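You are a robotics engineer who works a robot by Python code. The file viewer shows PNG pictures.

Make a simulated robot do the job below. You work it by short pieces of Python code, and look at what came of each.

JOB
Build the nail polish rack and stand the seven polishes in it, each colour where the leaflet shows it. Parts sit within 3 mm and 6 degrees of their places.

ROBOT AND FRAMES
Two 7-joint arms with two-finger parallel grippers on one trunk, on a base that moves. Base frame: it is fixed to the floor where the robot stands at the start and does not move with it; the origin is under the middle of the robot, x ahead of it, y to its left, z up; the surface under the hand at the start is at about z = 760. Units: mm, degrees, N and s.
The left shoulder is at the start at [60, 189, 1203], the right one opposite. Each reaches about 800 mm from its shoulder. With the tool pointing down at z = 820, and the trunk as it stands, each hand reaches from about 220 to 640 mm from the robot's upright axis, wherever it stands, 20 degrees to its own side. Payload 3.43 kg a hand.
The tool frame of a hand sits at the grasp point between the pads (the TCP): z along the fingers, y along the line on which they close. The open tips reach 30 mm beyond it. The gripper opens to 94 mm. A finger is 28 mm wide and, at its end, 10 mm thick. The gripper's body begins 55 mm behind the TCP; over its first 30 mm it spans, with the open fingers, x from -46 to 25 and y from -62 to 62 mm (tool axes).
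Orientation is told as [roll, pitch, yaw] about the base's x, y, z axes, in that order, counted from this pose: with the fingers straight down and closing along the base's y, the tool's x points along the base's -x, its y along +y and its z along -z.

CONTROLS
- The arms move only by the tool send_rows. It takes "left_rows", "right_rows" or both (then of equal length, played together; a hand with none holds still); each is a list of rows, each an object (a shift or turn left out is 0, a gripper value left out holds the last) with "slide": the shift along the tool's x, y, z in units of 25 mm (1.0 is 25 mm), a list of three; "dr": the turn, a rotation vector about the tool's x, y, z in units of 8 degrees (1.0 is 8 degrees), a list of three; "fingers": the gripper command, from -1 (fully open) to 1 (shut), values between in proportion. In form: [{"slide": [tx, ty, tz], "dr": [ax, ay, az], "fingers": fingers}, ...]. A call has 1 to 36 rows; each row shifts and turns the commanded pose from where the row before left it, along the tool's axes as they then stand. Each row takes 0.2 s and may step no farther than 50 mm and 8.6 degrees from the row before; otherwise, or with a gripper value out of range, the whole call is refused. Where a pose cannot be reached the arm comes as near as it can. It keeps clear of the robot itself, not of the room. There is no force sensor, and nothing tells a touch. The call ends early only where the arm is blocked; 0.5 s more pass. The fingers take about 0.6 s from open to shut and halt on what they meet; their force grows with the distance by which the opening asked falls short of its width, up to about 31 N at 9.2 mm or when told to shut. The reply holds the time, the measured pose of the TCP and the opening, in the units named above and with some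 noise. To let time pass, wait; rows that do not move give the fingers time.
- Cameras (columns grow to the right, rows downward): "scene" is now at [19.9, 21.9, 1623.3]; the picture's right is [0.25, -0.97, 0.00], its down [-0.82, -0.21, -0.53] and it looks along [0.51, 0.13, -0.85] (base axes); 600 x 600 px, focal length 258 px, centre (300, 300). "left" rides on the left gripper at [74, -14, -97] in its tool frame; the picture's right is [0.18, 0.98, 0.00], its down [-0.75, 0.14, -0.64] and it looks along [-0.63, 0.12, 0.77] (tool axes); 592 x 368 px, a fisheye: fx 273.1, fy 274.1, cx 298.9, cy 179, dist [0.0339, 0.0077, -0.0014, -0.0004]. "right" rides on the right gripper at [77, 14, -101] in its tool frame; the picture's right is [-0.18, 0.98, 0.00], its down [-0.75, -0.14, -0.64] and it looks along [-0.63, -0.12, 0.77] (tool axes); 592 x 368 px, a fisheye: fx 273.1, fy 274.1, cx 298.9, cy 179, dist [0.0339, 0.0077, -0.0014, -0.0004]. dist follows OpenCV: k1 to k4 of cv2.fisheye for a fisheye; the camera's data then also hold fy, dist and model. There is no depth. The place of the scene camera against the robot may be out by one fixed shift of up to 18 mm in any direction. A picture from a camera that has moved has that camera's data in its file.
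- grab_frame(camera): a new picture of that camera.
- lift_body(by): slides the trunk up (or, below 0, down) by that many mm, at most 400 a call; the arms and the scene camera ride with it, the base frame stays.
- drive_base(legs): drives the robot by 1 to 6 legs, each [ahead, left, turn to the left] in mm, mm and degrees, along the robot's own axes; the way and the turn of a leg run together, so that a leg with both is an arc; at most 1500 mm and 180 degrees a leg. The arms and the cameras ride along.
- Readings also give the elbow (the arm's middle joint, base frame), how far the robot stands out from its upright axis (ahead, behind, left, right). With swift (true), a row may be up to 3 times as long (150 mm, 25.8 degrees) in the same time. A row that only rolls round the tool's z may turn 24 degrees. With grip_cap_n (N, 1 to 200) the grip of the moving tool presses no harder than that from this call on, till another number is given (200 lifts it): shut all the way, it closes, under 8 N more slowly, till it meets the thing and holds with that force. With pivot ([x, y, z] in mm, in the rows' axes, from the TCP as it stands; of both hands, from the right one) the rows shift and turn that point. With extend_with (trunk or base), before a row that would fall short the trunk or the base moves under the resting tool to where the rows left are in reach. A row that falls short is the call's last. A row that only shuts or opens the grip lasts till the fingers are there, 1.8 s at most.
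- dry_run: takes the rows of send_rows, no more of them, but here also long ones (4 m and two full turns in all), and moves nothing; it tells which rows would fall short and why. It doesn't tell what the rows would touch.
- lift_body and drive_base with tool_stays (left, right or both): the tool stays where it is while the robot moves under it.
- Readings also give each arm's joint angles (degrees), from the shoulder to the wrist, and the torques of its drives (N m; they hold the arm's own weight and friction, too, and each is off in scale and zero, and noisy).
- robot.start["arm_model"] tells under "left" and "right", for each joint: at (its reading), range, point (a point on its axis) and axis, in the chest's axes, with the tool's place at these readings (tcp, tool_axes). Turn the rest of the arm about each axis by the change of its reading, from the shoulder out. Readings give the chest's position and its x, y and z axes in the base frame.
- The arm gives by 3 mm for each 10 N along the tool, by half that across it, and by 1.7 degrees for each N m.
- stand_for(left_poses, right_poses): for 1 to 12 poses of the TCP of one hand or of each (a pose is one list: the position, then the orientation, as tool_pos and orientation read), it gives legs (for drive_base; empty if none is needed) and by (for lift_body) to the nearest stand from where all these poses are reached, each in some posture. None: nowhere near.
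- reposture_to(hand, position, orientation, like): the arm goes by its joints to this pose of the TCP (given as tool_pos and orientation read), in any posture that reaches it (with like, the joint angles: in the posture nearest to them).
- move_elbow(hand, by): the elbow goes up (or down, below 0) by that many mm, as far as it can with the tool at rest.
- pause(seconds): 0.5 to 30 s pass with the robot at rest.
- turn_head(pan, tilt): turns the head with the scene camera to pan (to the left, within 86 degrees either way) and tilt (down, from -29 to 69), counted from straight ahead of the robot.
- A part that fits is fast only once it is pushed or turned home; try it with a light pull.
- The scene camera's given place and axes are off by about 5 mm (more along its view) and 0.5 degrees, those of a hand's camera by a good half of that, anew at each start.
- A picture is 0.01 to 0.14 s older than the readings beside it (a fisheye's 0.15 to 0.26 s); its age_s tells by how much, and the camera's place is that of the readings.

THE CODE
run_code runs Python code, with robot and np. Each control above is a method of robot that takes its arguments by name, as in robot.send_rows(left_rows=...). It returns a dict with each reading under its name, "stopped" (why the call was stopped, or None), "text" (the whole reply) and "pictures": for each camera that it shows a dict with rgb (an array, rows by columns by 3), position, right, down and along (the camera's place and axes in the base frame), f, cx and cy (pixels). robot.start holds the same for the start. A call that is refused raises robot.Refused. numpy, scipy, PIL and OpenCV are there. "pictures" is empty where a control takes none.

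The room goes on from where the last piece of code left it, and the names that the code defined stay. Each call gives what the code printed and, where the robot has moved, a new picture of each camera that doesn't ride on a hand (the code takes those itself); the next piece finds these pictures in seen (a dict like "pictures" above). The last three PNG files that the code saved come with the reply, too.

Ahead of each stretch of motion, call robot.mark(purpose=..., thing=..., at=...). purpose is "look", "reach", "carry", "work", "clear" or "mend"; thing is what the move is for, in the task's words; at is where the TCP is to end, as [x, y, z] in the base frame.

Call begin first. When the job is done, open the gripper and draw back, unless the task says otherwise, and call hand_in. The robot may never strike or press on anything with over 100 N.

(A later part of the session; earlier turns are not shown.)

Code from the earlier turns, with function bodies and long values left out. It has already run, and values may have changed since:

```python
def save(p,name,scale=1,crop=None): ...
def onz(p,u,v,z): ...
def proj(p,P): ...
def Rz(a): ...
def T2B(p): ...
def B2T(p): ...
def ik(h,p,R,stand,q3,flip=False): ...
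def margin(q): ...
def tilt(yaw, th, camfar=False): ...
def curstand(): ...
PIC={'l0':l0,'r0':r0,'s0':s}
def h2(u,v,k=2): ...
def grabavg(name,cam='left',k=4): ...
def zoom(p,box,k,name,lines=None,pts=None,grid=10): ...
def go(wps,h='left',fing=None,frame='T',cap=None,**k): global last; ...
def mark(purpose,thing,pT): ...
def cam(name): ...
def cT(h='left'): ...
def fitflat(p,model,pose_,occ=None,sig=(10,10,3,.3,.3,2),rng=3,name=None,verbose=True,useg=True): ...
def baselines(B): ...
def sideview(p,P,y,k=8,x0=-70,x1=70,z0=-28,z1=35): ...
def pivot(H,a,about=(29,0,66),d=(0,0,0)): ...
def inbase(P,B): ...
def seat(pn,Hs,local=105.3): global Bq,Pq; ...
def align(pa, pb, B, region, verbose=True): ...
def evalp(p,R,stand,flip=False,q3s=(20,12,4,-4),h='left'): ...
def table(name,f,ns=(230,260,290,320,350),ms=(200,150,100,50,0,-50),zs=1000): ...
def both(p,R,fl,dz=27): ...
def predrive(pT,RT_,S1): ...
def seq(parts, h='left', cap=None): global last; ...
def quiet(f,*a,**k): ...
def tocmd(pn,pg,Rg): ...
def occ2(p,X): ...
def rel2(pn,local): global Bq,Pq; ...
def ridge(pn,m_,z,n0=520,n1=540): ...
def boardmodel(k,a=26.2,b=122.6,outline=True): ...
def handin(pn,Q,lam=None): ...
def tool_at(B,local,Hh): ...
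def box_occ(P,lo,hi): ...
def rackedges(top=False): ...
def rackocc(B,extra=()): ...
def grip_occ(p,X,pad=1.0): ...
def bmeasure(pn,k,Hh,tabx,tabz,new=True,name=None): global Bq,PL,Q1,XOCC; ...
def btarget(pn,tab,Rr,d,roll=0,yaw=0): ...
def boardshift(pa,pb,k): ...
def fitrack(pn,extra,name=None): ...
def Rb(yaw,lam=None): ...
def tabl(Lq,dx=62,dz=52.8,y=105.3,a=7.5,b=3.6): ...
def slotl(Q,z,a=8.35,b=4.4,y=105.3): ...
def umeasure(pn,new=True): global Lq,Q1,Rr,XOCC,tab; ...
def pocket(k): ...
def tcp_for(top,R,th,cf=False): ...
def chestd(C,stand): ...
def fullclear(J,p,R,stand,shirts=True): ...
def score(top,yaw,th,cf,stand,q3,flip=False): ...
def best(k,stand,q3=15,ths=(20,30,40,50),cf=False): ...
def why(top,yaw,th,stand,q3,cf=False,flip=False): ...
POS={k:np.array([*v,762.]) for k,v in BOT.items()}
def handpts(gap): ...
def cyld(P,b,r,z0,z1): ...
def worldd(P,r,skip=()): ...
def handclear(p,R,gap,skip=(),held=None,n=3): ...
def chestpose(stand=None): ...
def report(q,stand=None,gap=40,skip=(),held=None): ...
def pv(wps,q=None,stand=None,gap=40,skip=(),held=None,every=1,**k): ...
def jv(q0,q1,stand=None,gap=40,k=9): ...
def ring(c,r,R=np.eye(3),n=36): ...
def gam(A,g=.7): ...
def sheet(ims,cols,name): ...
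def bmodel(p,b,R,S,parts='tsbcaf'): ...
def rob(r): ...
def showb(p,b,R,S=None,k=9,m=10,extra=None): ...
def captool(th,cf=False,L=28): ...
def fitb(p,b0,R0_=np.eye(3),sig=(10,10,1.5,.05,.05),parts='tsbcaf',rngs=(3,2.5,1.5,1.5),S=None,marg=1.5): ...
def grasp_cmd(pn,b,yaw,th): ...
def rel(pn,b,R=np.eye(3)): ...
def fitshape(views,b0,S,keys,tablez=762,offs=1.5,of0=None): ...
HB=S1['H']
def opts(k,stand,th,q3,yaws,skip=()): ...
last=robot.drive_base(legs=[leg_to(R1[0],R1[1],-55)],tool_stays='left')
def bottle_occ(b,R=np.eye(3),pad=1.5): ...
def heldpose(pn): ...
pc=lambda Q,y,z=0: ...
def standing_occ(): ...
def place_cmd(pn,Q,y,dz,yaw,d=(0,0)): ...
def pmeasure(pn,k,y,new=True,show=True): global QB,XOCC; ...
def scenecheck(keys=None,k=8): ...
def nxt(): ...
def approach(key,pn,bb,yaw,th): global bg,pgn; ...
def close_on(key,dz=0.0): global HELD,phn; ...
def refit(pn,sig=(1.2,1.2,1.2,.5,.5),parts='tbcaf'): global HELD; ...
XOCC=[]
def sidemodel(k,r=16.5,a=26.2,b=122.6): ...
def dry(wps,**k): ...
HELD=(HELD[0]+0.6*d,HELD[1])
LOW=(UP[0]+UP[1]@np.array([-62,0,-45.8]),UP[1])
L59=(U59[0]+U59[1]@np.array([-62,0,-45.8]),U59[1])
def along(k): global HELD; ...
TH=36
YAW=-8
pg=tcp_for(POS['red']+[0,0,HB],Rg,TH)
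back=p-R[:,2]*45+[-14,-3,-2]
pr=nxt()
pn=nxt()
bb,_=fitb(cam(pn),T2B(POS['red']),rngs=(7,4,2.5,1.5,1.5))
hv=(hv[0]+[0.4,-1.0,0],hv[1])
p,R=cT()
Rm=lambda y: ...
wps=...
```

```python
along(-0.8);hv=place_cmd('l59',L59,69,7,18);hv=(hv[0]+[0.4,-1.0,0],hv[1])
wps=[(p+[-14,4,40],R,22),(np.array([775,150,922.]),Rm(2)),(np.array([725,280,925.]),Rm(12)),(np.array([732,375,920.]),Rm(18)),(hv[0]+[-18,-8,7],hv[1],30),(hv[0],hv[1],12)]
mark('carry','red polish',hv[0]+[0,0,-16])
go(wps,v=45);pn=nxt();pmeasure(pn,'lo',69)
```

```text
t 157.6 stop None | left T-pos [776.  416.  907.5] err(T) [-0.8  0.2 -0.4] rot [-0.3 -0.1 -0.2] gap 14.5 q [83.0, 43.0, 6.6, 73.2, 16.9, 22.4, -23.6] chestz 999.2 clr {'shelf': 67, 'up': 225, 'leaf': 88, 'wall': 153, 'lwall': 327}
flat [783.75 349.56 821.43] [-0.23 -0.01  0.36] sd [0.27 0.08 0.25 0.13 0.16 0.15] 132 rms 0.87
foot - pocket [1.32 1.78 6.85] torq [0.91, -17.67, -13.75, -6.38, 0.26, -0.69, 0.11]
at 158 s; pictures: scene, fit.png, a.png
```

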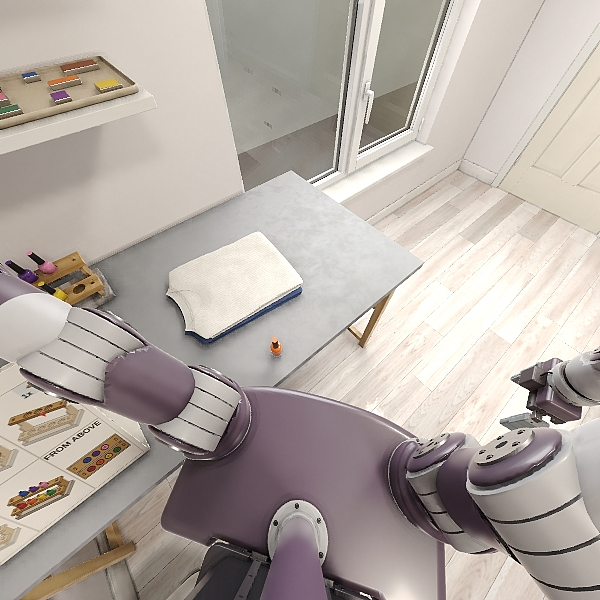

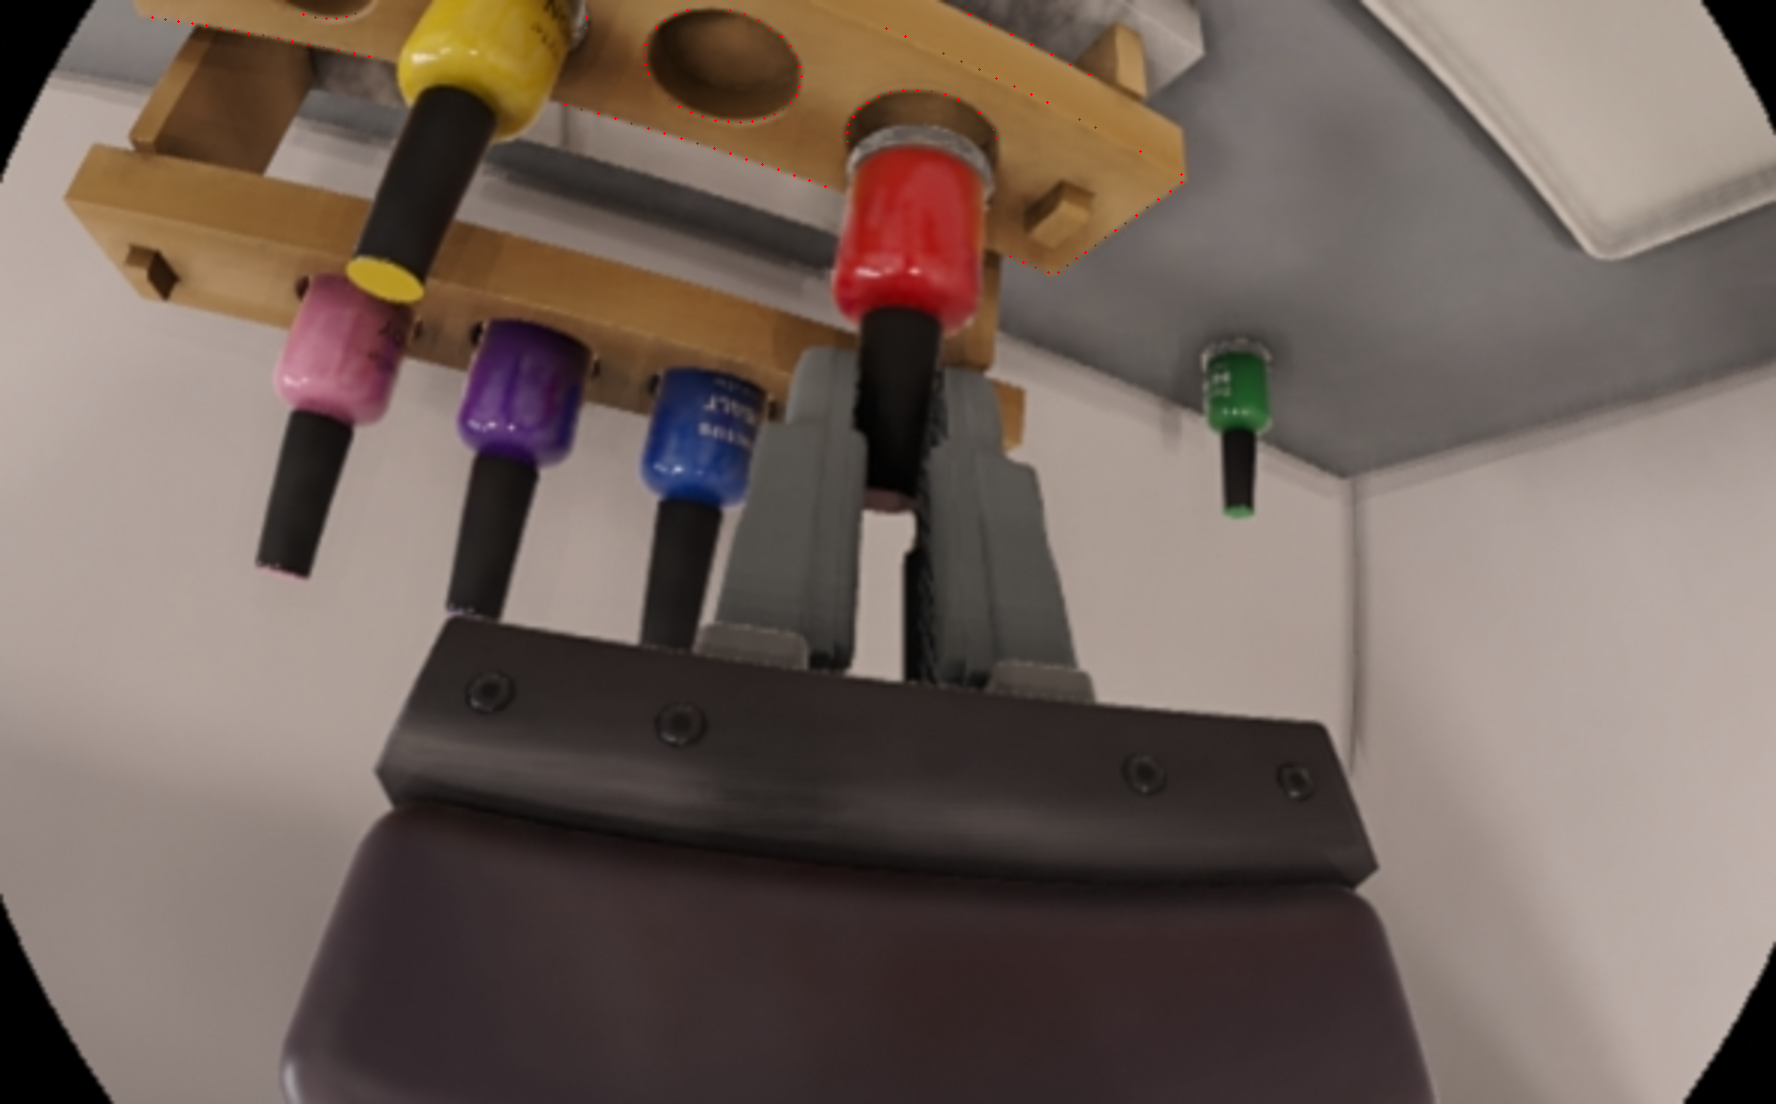

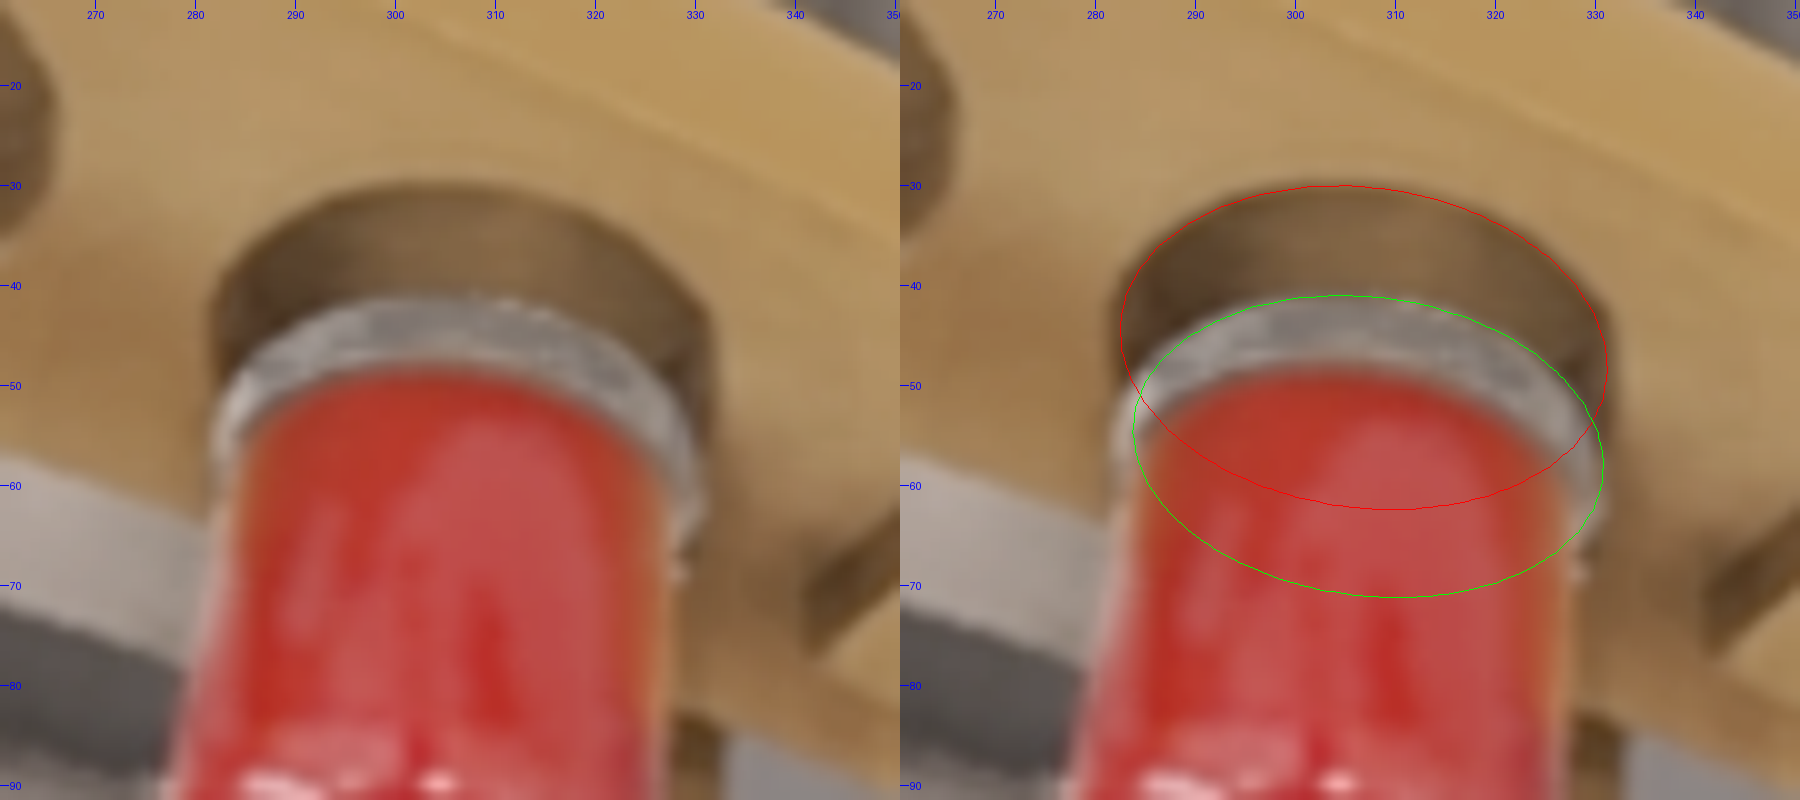

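```python
def fitboth_sep(pn):
    global XOCC
    XOCC=[bottle_occ(T2B(pocket('yellow')+[-2,1,-6]),pad=8)]+[bottle_occ(T2B(POS[k]+[-2,1,0]),pad=3) for k in('pink','purple','blue')]
    a=fitflat(cam(pn),sidemodel('lo'),LOW,sig=(4,4,2,.3,.3,.5),rng=4,verbose=False);b=fitflat(cam(pn),sidemodel('up'),(a[0]+a[1]@np.array([62,0,45.8]),a[1]),sig=(2,2,2,.1,.1,.15),rng=2.5,verbose=False);XOCC=[]
    return (b[0]-a[0])@a[1]
offs=np.array([fitboth_sep(k) for k in('l79','l80','l81')]);print(offs.round(2));OFF=offs.mean(0)
def bothmodel():
    a=sidemodel('lo');b=sidemodel('up');return np.r_[a[0],b[0]+OFF],np.r_[a[1],b[1]]
def pmeasure2(pn,y,new=True):
    global XOCC,QB
    if new: grabavg(pn)
    hb=heldpose(pn);XOCC=[bottle_occ(*hb)]+[bottle_occ(T2B(b+[-2,1,0]),pad=2.5) for k,b in POS.items() if b[2]>790]
    QB=fitflat(cam(pn),bothmodel(),LOW,sig=(4,4,2,.25,.25,.3),rng=4,name='fit.png');XOCC=[]
    c=QB[0]+QB[1]@np.array([0,y,0]);print('foot - pocket',((hb[0]-c)@QB[1]).round(2),'torq',last['left_joint torques'])
    A=gam(cam(pn));uv=proj(A,c).astype(int);box=(uv[0]-45,max(uv[1]-35,0),uv[0]+45,max(uv[1]-35,0)+70)
    sheet([zoom(A,box,10,None),zoom(A,box,10,None,lines=[ring(c,16.1,QB[1]),(ring(hb[0],15.4,hb[1]),(0,255,0))])],2,'a.png')
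pmeasure2(pn,69,False)
```

```text
[[63.59  0.46 45.7 ]
 [63.28  0.51 45.96]
 [63.35  0.47 45.89]]
flat [784.35 349.61 820.8 ] [0.12 0.03 0.64] sd [0.12 0.07 0.1  0.05 0.09 0.06] 222 rms 0.79
foot - pocket [1.08 1.77 7.04] torq [0.91, -17.67, -13.75, -6.38, 0.26, -0.69, 0.11]
at 158 s; pictures: fit.png, a.png
```

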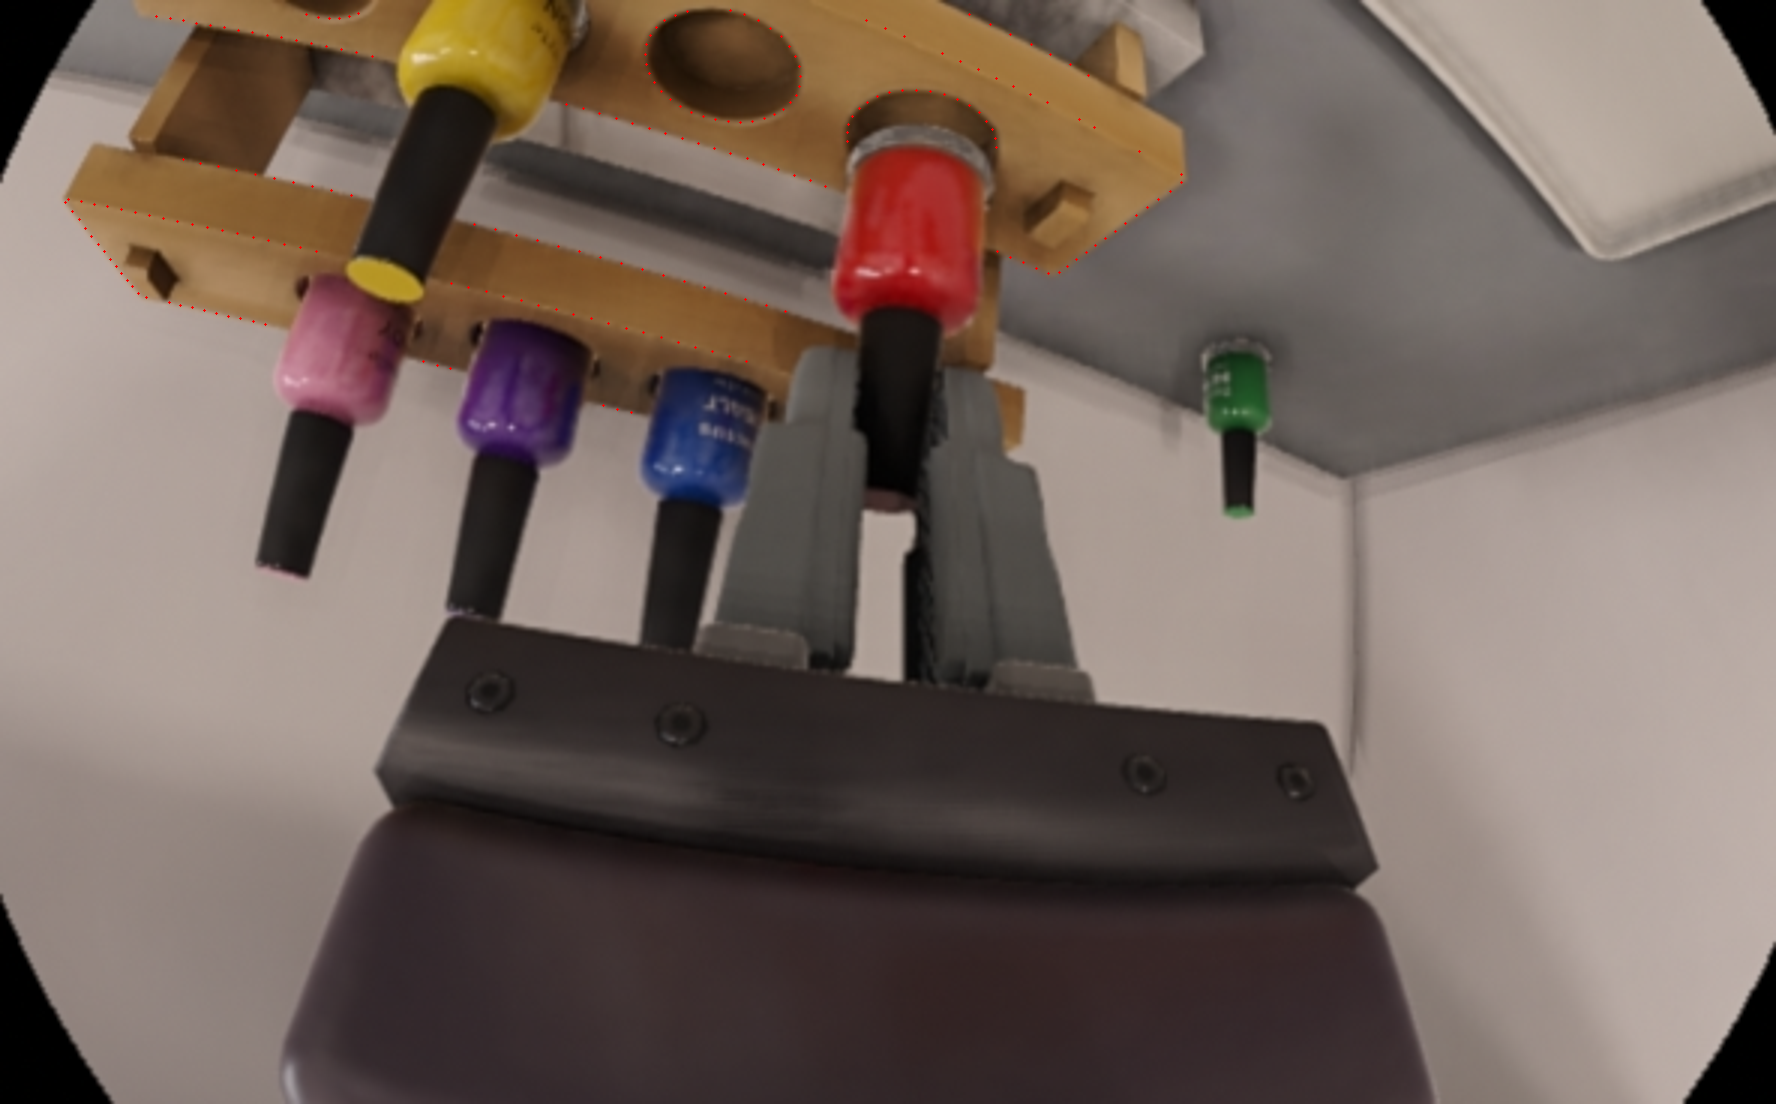

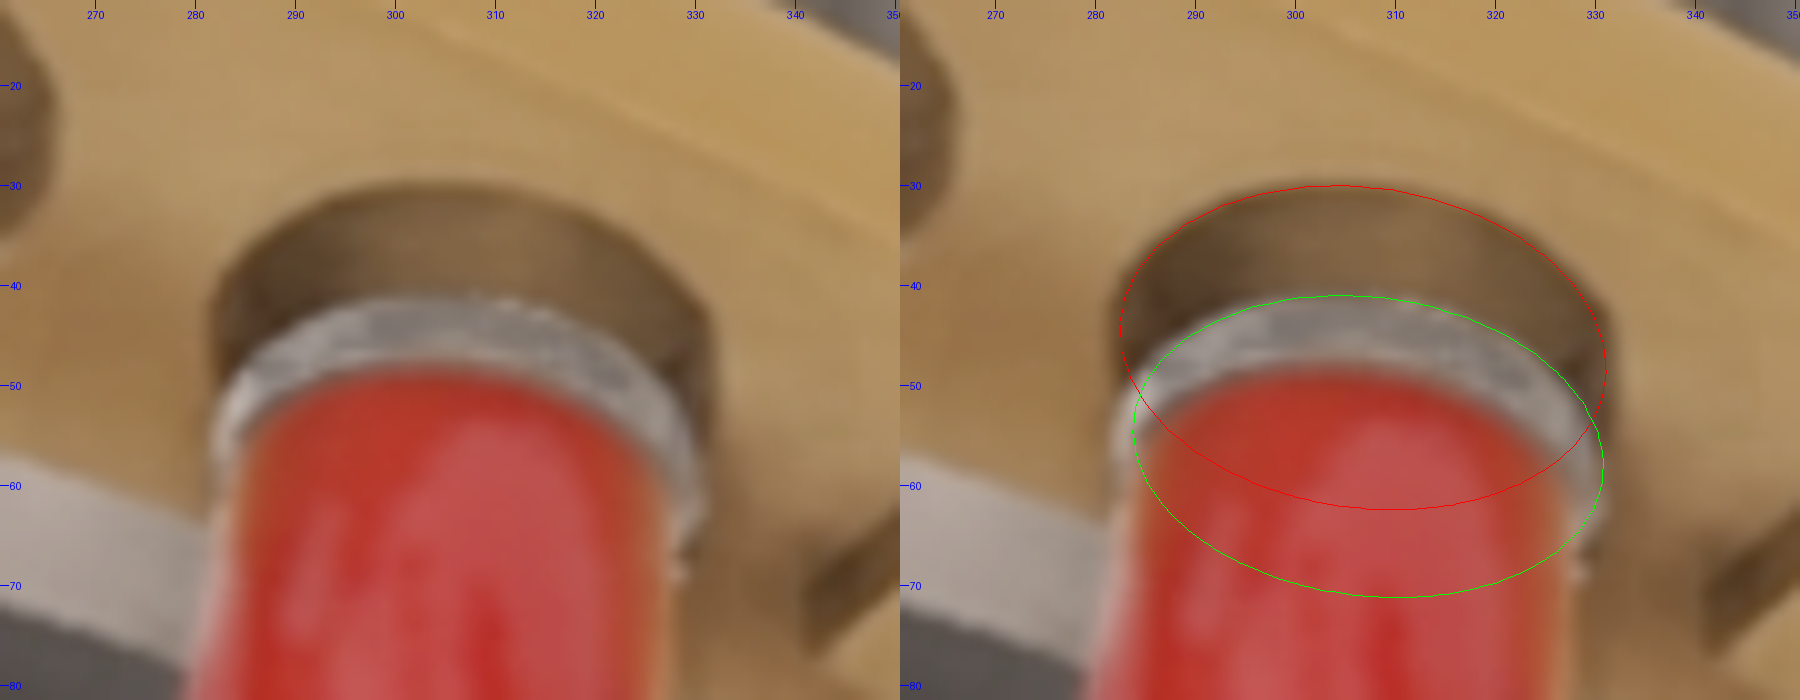

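```python
p,R=cT();dd=np.array([-1.15,-1.3,0])
go([(p+dd+[0,0,-3.5],R,2),(p+dd+[0,0,-10.3],R,2.2)],ease=False)
pn=nxt();pmeasure2(pn,69)
```

```text
t 159.3 stop None | left T-pos [774.  416.  898.1] err(T) [-1.7  1.5  0.5] rot [-0.3 -0.1 -0.2] gap 14.5 q [83.0, 43.0, 7.7, 74.0, 18.4, 20.6, -25.2] chestz 999.2 clr {'shelf': 73, 'up': 230, 'leaf': 86, 'wall': 156, 'lwall': 328}
flat [784.46 349.84 821.84] [ 0.28 -0.08  0.64] sd [0.12 0.07 0.09 0.04 0.09 0.07] 222 rms 0.85
foot - pocket [-0.   -0.21 -4.24] torq [1.2, -17.83, -13.26, -6.21, 0.21, -0.68, 0.13]
at 159 s; pictures: scene, fit.png, a.png
```

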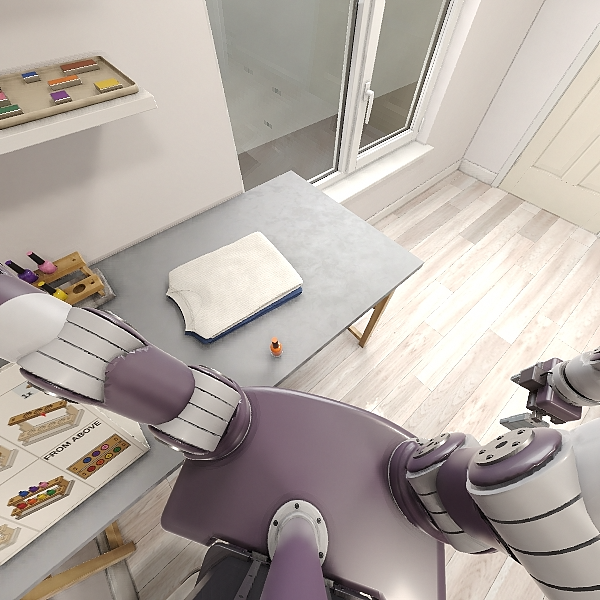

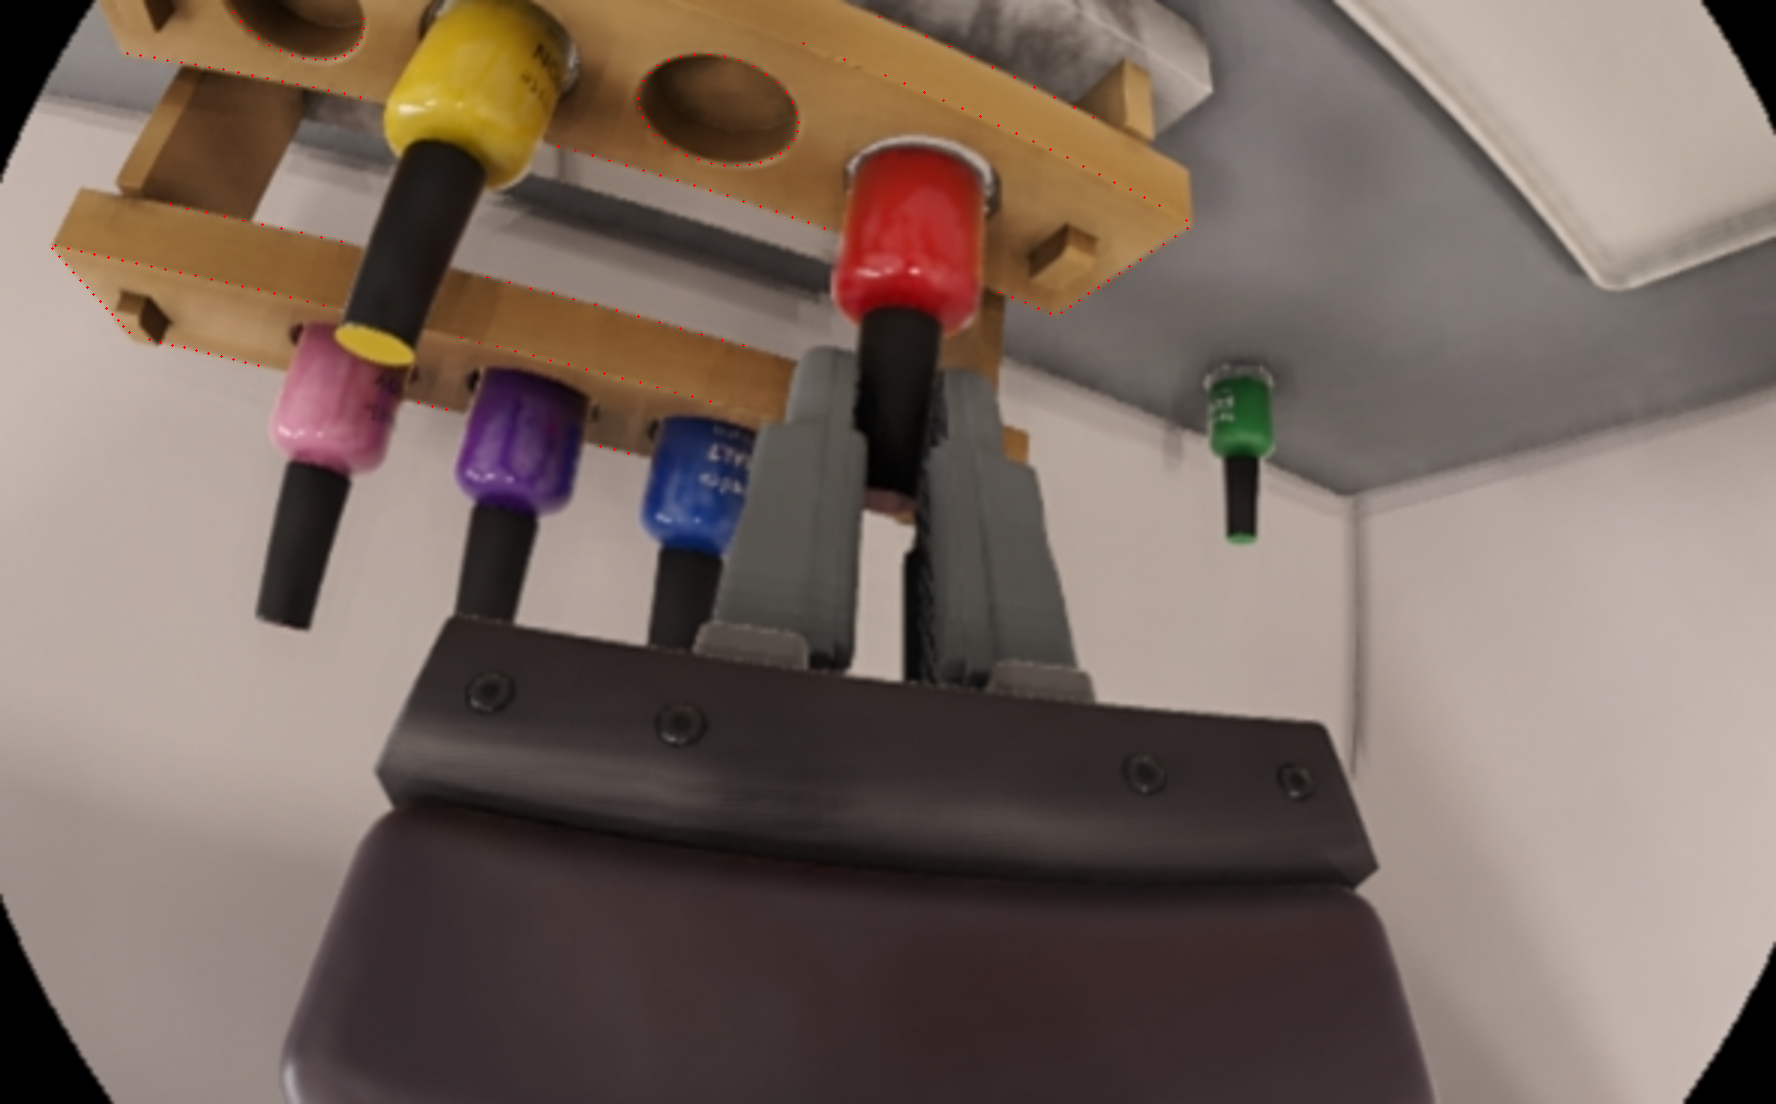

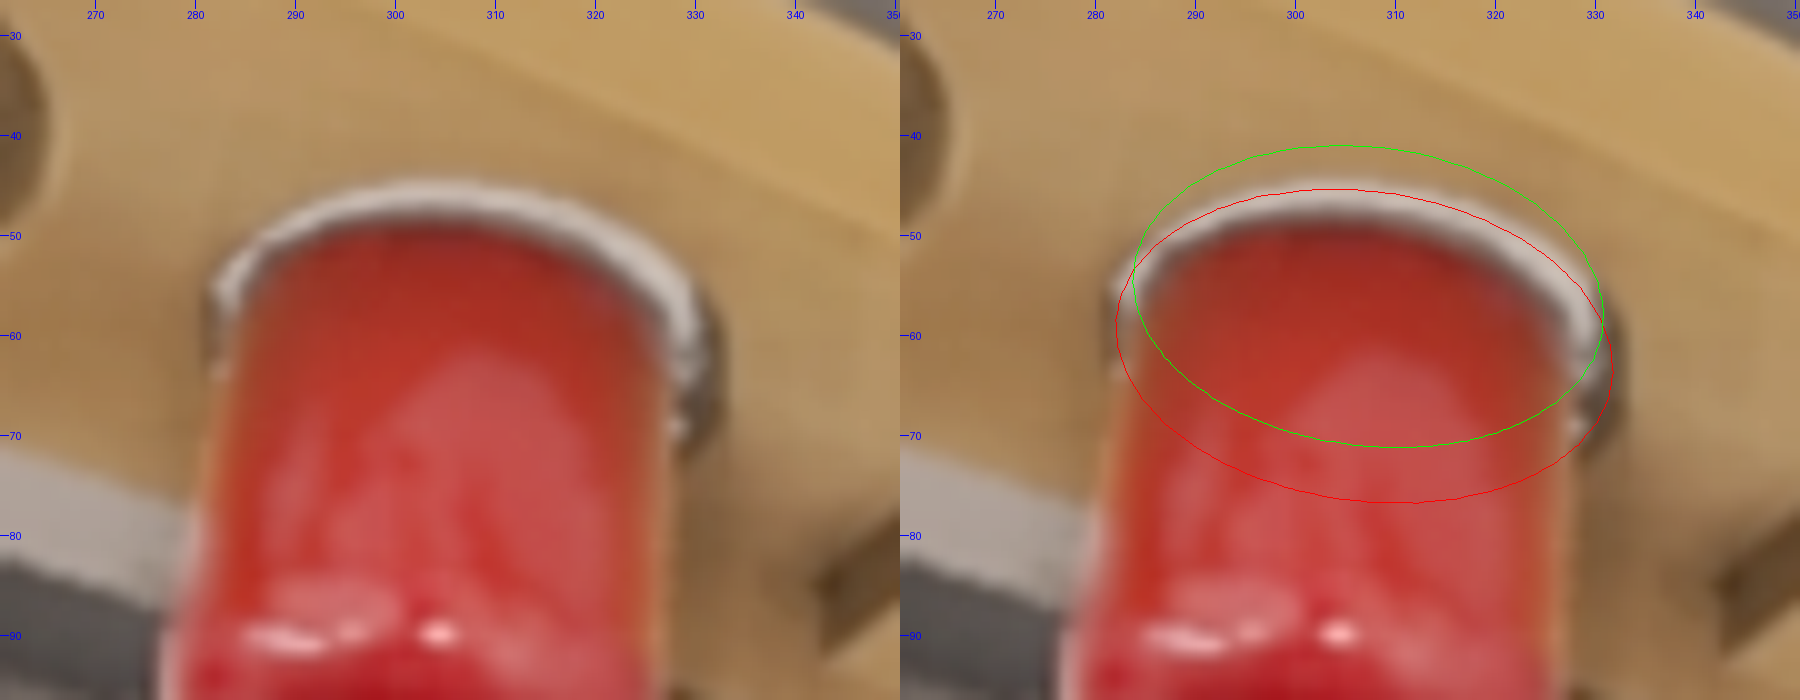

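```python
p,R=cT();go([(p+[0,0.4,-6.3],R,2.2)],ease=False)
pn=nxt();pmeasure2(pn,69);POS['red']=pocket('red')-[0,0,9.3]
POS['orange'][:2]=[298,-41];st=curstand()
for th in(20,26,32):
    for yaw in(-190,-170,-150,-130,-110):
        R_=tilt(yaw,th);pg=tcp_for(POS['orange']+[0,0,HB],R_,th);o=[]
        for pp in(pg,pg-R_[:,2]*60+[0,0,4]):
            c=[(margin(r[0]),r[0]) for r in(ik('left',pp,R_,st,q3) for q3 in range(10,80,4)) if r];m=max(c,key=lambda a:a[0]);o.append(f'{m[0]:5.1f} {m[1].round().astype(int)}')
        print(th,yaw,*o)
```

```text
t 160.1 stop None | left T-pos [774.8 416.1 891.9] err(T) [-0.9  1.2  0.6] rot [-0.3 -0.2 -0.2] gap 14.5 q [83.0, 43.3, 8.1, 74.0, 19.1, 19.9, -25.9] chestz 999.2 clr {'shelf': 77, 'up': 233, 'leaf': 84, 'wall': 156, 'lwall': 329}
flat [784.43 348.17 819.48] [0.1  0.05 0.66] sd [0.11 0.07 0.08 0.04 0.08 0.07] 235 rms 0.93
foot - pocket [-0.84  0.41 -7.9 ] torq [1.09, -17.5, -13.06, -5.68, 0.0, -0.43, 0.2]
20 -190  15.9 [   2    3   30  126   22   39 -156]   4.8 [   5    6   10  131   17   50 -152]
20 -170  17.0 [   5    1   30  130   32   34 -149]   9.2 [  10    2   10  136   23   46 -143]
20 -150  12.9 [   8   -5   34  133   42   30 -142]   9.7 [  13   -7   18  137   29   42 -132]
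20 -130   8.7 [   8   -8   34  138   57   24 -138]   3.4 [  15  -12   18  144   36   36 -120]
20 -110   3.6 [   6  -11   34  143   78   18 -137]  -2.6 [  12  -18   18  150   41   29 -103]
26 -190  11.2 [   5    9   26  125   24   44 -161]  -0.4 [   8   10   10  127   19   55 -157]
26 -170  15.5 [  10    4   30  128   35   39 -156]   4.5 [  15    6   10  133   26   51 -150]
26 -150  15.2 [  13   -2   34  132   47   35 -152]   9.1 [  20   -3   18  136   34   46 -142]
26 -130   8.9 [  15   -9   38  136   63   30 -149]   5.0 [  23  -12   22  142   42   40 -133]
26 -110   3.7 [  13  -13   38  143   87   24 -152]  -3.0 [  22  -20   22  150   52   33 -123]
32 -190   7.1 [   8   17   18  126   26   48 -165]  -5.7 [  11   15   10  123   20   61 -160]
32 -170  10.8 [  14   10   26  128   37   44 -161]  -0.2 [  19   11   10  130   28   55 -155]
32 -150  14.3 [  18   -2   38  128   48   41 -157]   6.0 [  26    6   10  139   37   49 -151]
32 -130  10.5 [  21   -6   38  136   67   35 -160]   7.0 [  31  -11   26  140   46   45 -145]
32 -110   4.3 [  20  -14   42  143   90   31 -163]  -2.7 [  33  -20   26  150   58   38 -139]
at 160 s; pictures: scene, fit.png, a.png
```

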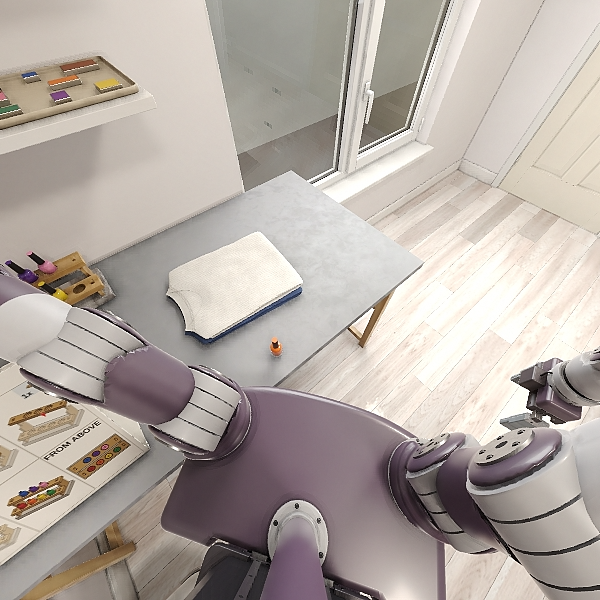

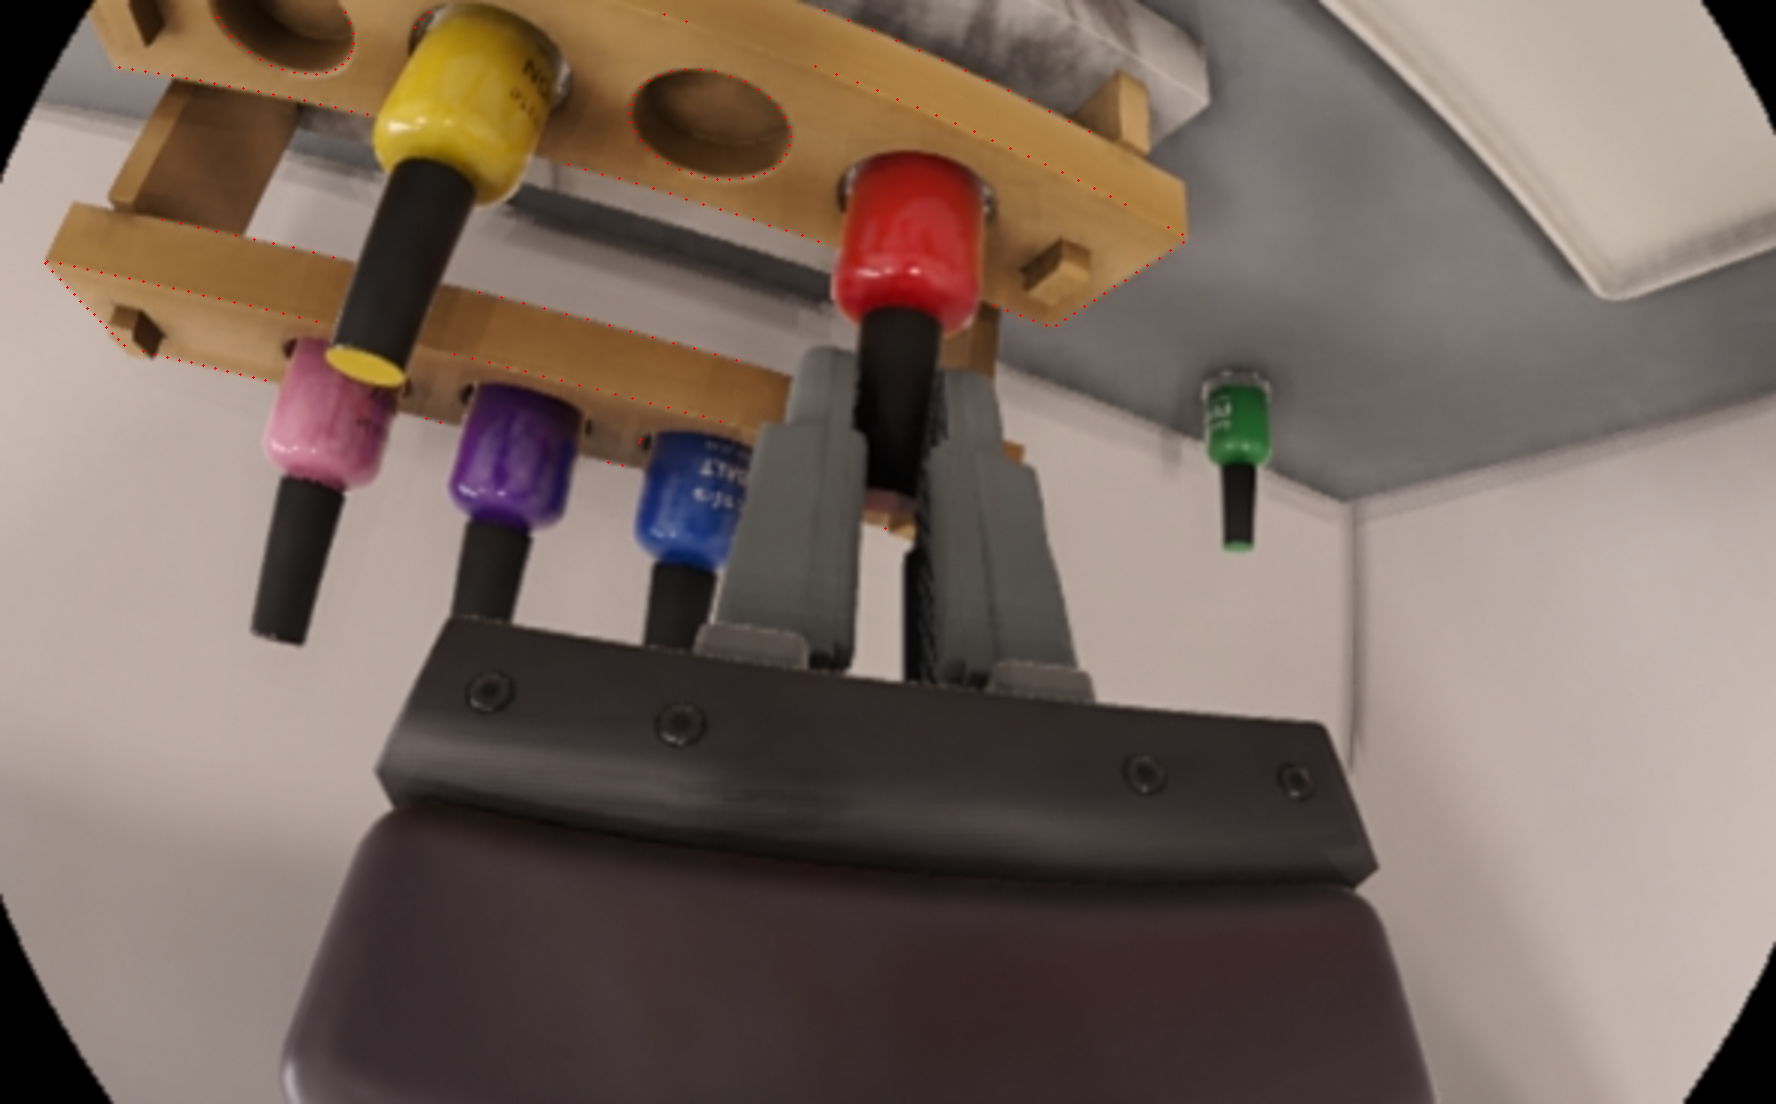

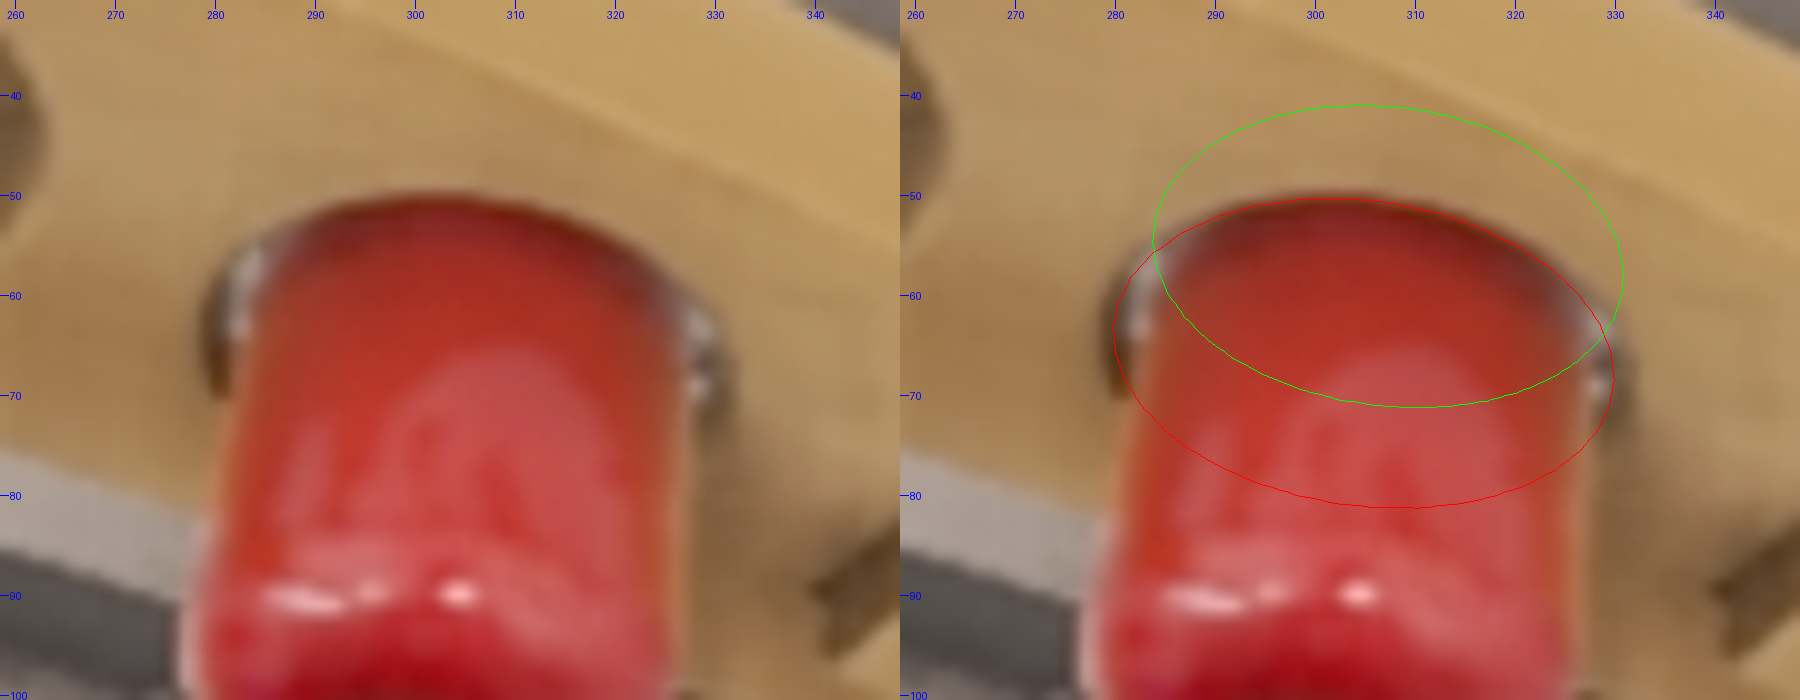

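```python
p,R=cT();TH=26;YAW=-150
Rg=tilt(YAW,TH);pg=tcp_for(POS['orange']+[0,0,HB],Rg,TH);pp=pg-Rg[:,2]*60+[0,0,2];print(pp)
back=p-R[:,2]*45+[-18,-6,-2]
wps=[(back,R,22),(np.array([670,260,935.]),tilt(-15,28)),(np.array([560,70,925.]),tilt(-65,26)),(np.array([420,-20,912.]),tilt(-115,26)),(pp,Rg)]
qa=pv(wps,gap=30,v=45,w=8,every=2);qb=pv([(pg,Rg)],q=qa,gap=30,skip=('orange',))
dry(wps+[(pg,Rg)],v=45,w=8)
```

```text
[325.47404457 -25.13785297 897.89373539]
0 [767. 412. 898.] q[ 83  42   8  76  18  19 -24] shelf 75 leaf 92 chest 281 {'red': 8, 'rack': 25, 'blue': 34} 
2 [734. 402. 924.] q[ 83  32  10  85  20  18 -28] shelf 76 leaf 107 chest 282 {'red': 31, 'yellow': 58, 'rack': 67} 
4 [705. 339. 930.] q[ 81  23  15  92  31  22 -48] shelf 83 leaf 104 chest 279 {'yellow': 52, 'red': 75, 'rack': 88} 
6 [676. 274. 934.] q[ 77  16  17  98  33  28 -60] shelf 86 leaf 97 chest 277 {'yellow': 86, 'leaf': 94, 'rack': 106} 
8 [642. 212. 932.] q[ 72  10  21 104  38  32 -75] shelf 101 leaf 85 chest 250 {'leaf': 82, 'shirt': 108, 'tray': 119} 
10 [608. 152. 929.] q[ 67   4  23 109  41  34 -87] shelf 117 leaf 91 chest 218 {'shirt': 86, 'leaf': 88, 'table': 136} 
12 [573.  92. 926.] q[ 59   0  25 112  41  37 -95] shelf 129 leaf 114 chest 191 {'shirt': 83, 'leaf': 111, 'table': 133} 
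14 [532.  52. 922.] q[  53   -3   27  116   41   40 -104] shelf 146 leaf 130 chest 159 {'shirt': 79, 'leaf': 127, 'table': 129} 
16 [488.  24. 918.] q[  47   -6   28  119   40   43 -113] shelf 165 leaf 145 chest 127 {'shirt': 75, 'table': 125, 'leaf': 142} 
18 [444.  -5. 914.] q[  40   -8   29  121   38   45 -120] shelf 184 leaf 172 chest 103 {'shirt': 71, 'table': 121, 'orange': 125} 
20 [400. -21. 909.] q[  32  -10   31  123   36   47 -127] shelf 205 leaf 180 chest 83 {'shirt': 66, 'orange': 82, 'table': 116} 
22 [357. -23. 903.] q[  26  -11   32  126   34   48 -135] shelf 229 leaf 179 chest 62 {'orange': 50, 'shirt': 63, 'table': 109} 
24 [325. -25. 898.] q[  20  -13   33  128   32   49 -139] shelf 251 leaf 179 chest 51 {'orange': 38, 'shirt': 77, 'table': 104} 
0 [320. -28. 884.] q[  18  -12   35  128   34   45 -141] shelf 261 leaf 179 chest 48 {'shirt': 72, 'table': 90, 'leaf': 237} 
1 [308. -35. 856.] q[  15  -10   40  127   40   40 -145] shelf 274 leaf 179 chest 47 {'table': 63, 'shirt': 70, 'leaf': 244} 
2 [303. -38. 842.] q[  13   -9   43  126   44   37 -148] shelf 279 leaf 179 chest 46 {'table': 49, 'shirt': 60, 'leaf': 247} 
27 every row is in reach
at 160 s; pictures: scene
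```

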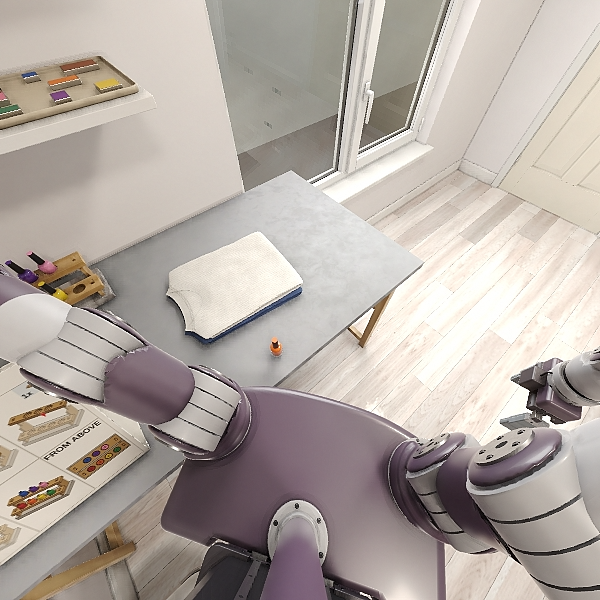

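```python
mark('clear','red polish',back)
seq([(None,30,{})]);pr=nxt();grabavg(pr);save(PIC[pr],'b.png',2)
mark('reach','orange polish',pg)
go(wps,v=45,w=8)
pn=nxt();grabavg(pn);bb,_=fitb(cam(pn),T2B(POS['orange']),rngs=(8,5,2.5,1.5,1.5));save(PIC[pn],'a.png',2);showb(cam(pn),bb,np.eye(3)).save('c.png')
```

```text
t 160.6 stop None | left T-pos [772.9 416.5 892.4] err(T) [-2.7  1.6  1.1] rot [-0.3 -0.2 -0.1] gap 29.4 q [83.1, 43.3, 8.2, 74.0, 19.2, 19.9, -26.0] chestz 999.2 clr {'shelf': 77, 'up': 233, 'leaf': 84, 'wall': 156, 'lwall': 328}
t 166.6 stop None | left T-pos [325.  -23.6 897.9] err(T) [-0.5  1.5  0. ] rot [-0.4 -0.1 -0.2] gap 29.4 q [20.7, -14.0, 34.0, 127.9, 32.2, 48.7, -140.9] chestz 1002.2 clr {'shelf': 253, 'up': 308, 'leaf': 182, 'wall': 492, 'lwall': 566}
bottle [299.1 -42.3 758.2] tilt(T) [0.01 0.01] sd [0.31 0.28 0.4  0.05 0.05] n 92 rms 0.99
at 167 s; pictures: scene, b.png, a.png, c.png
```

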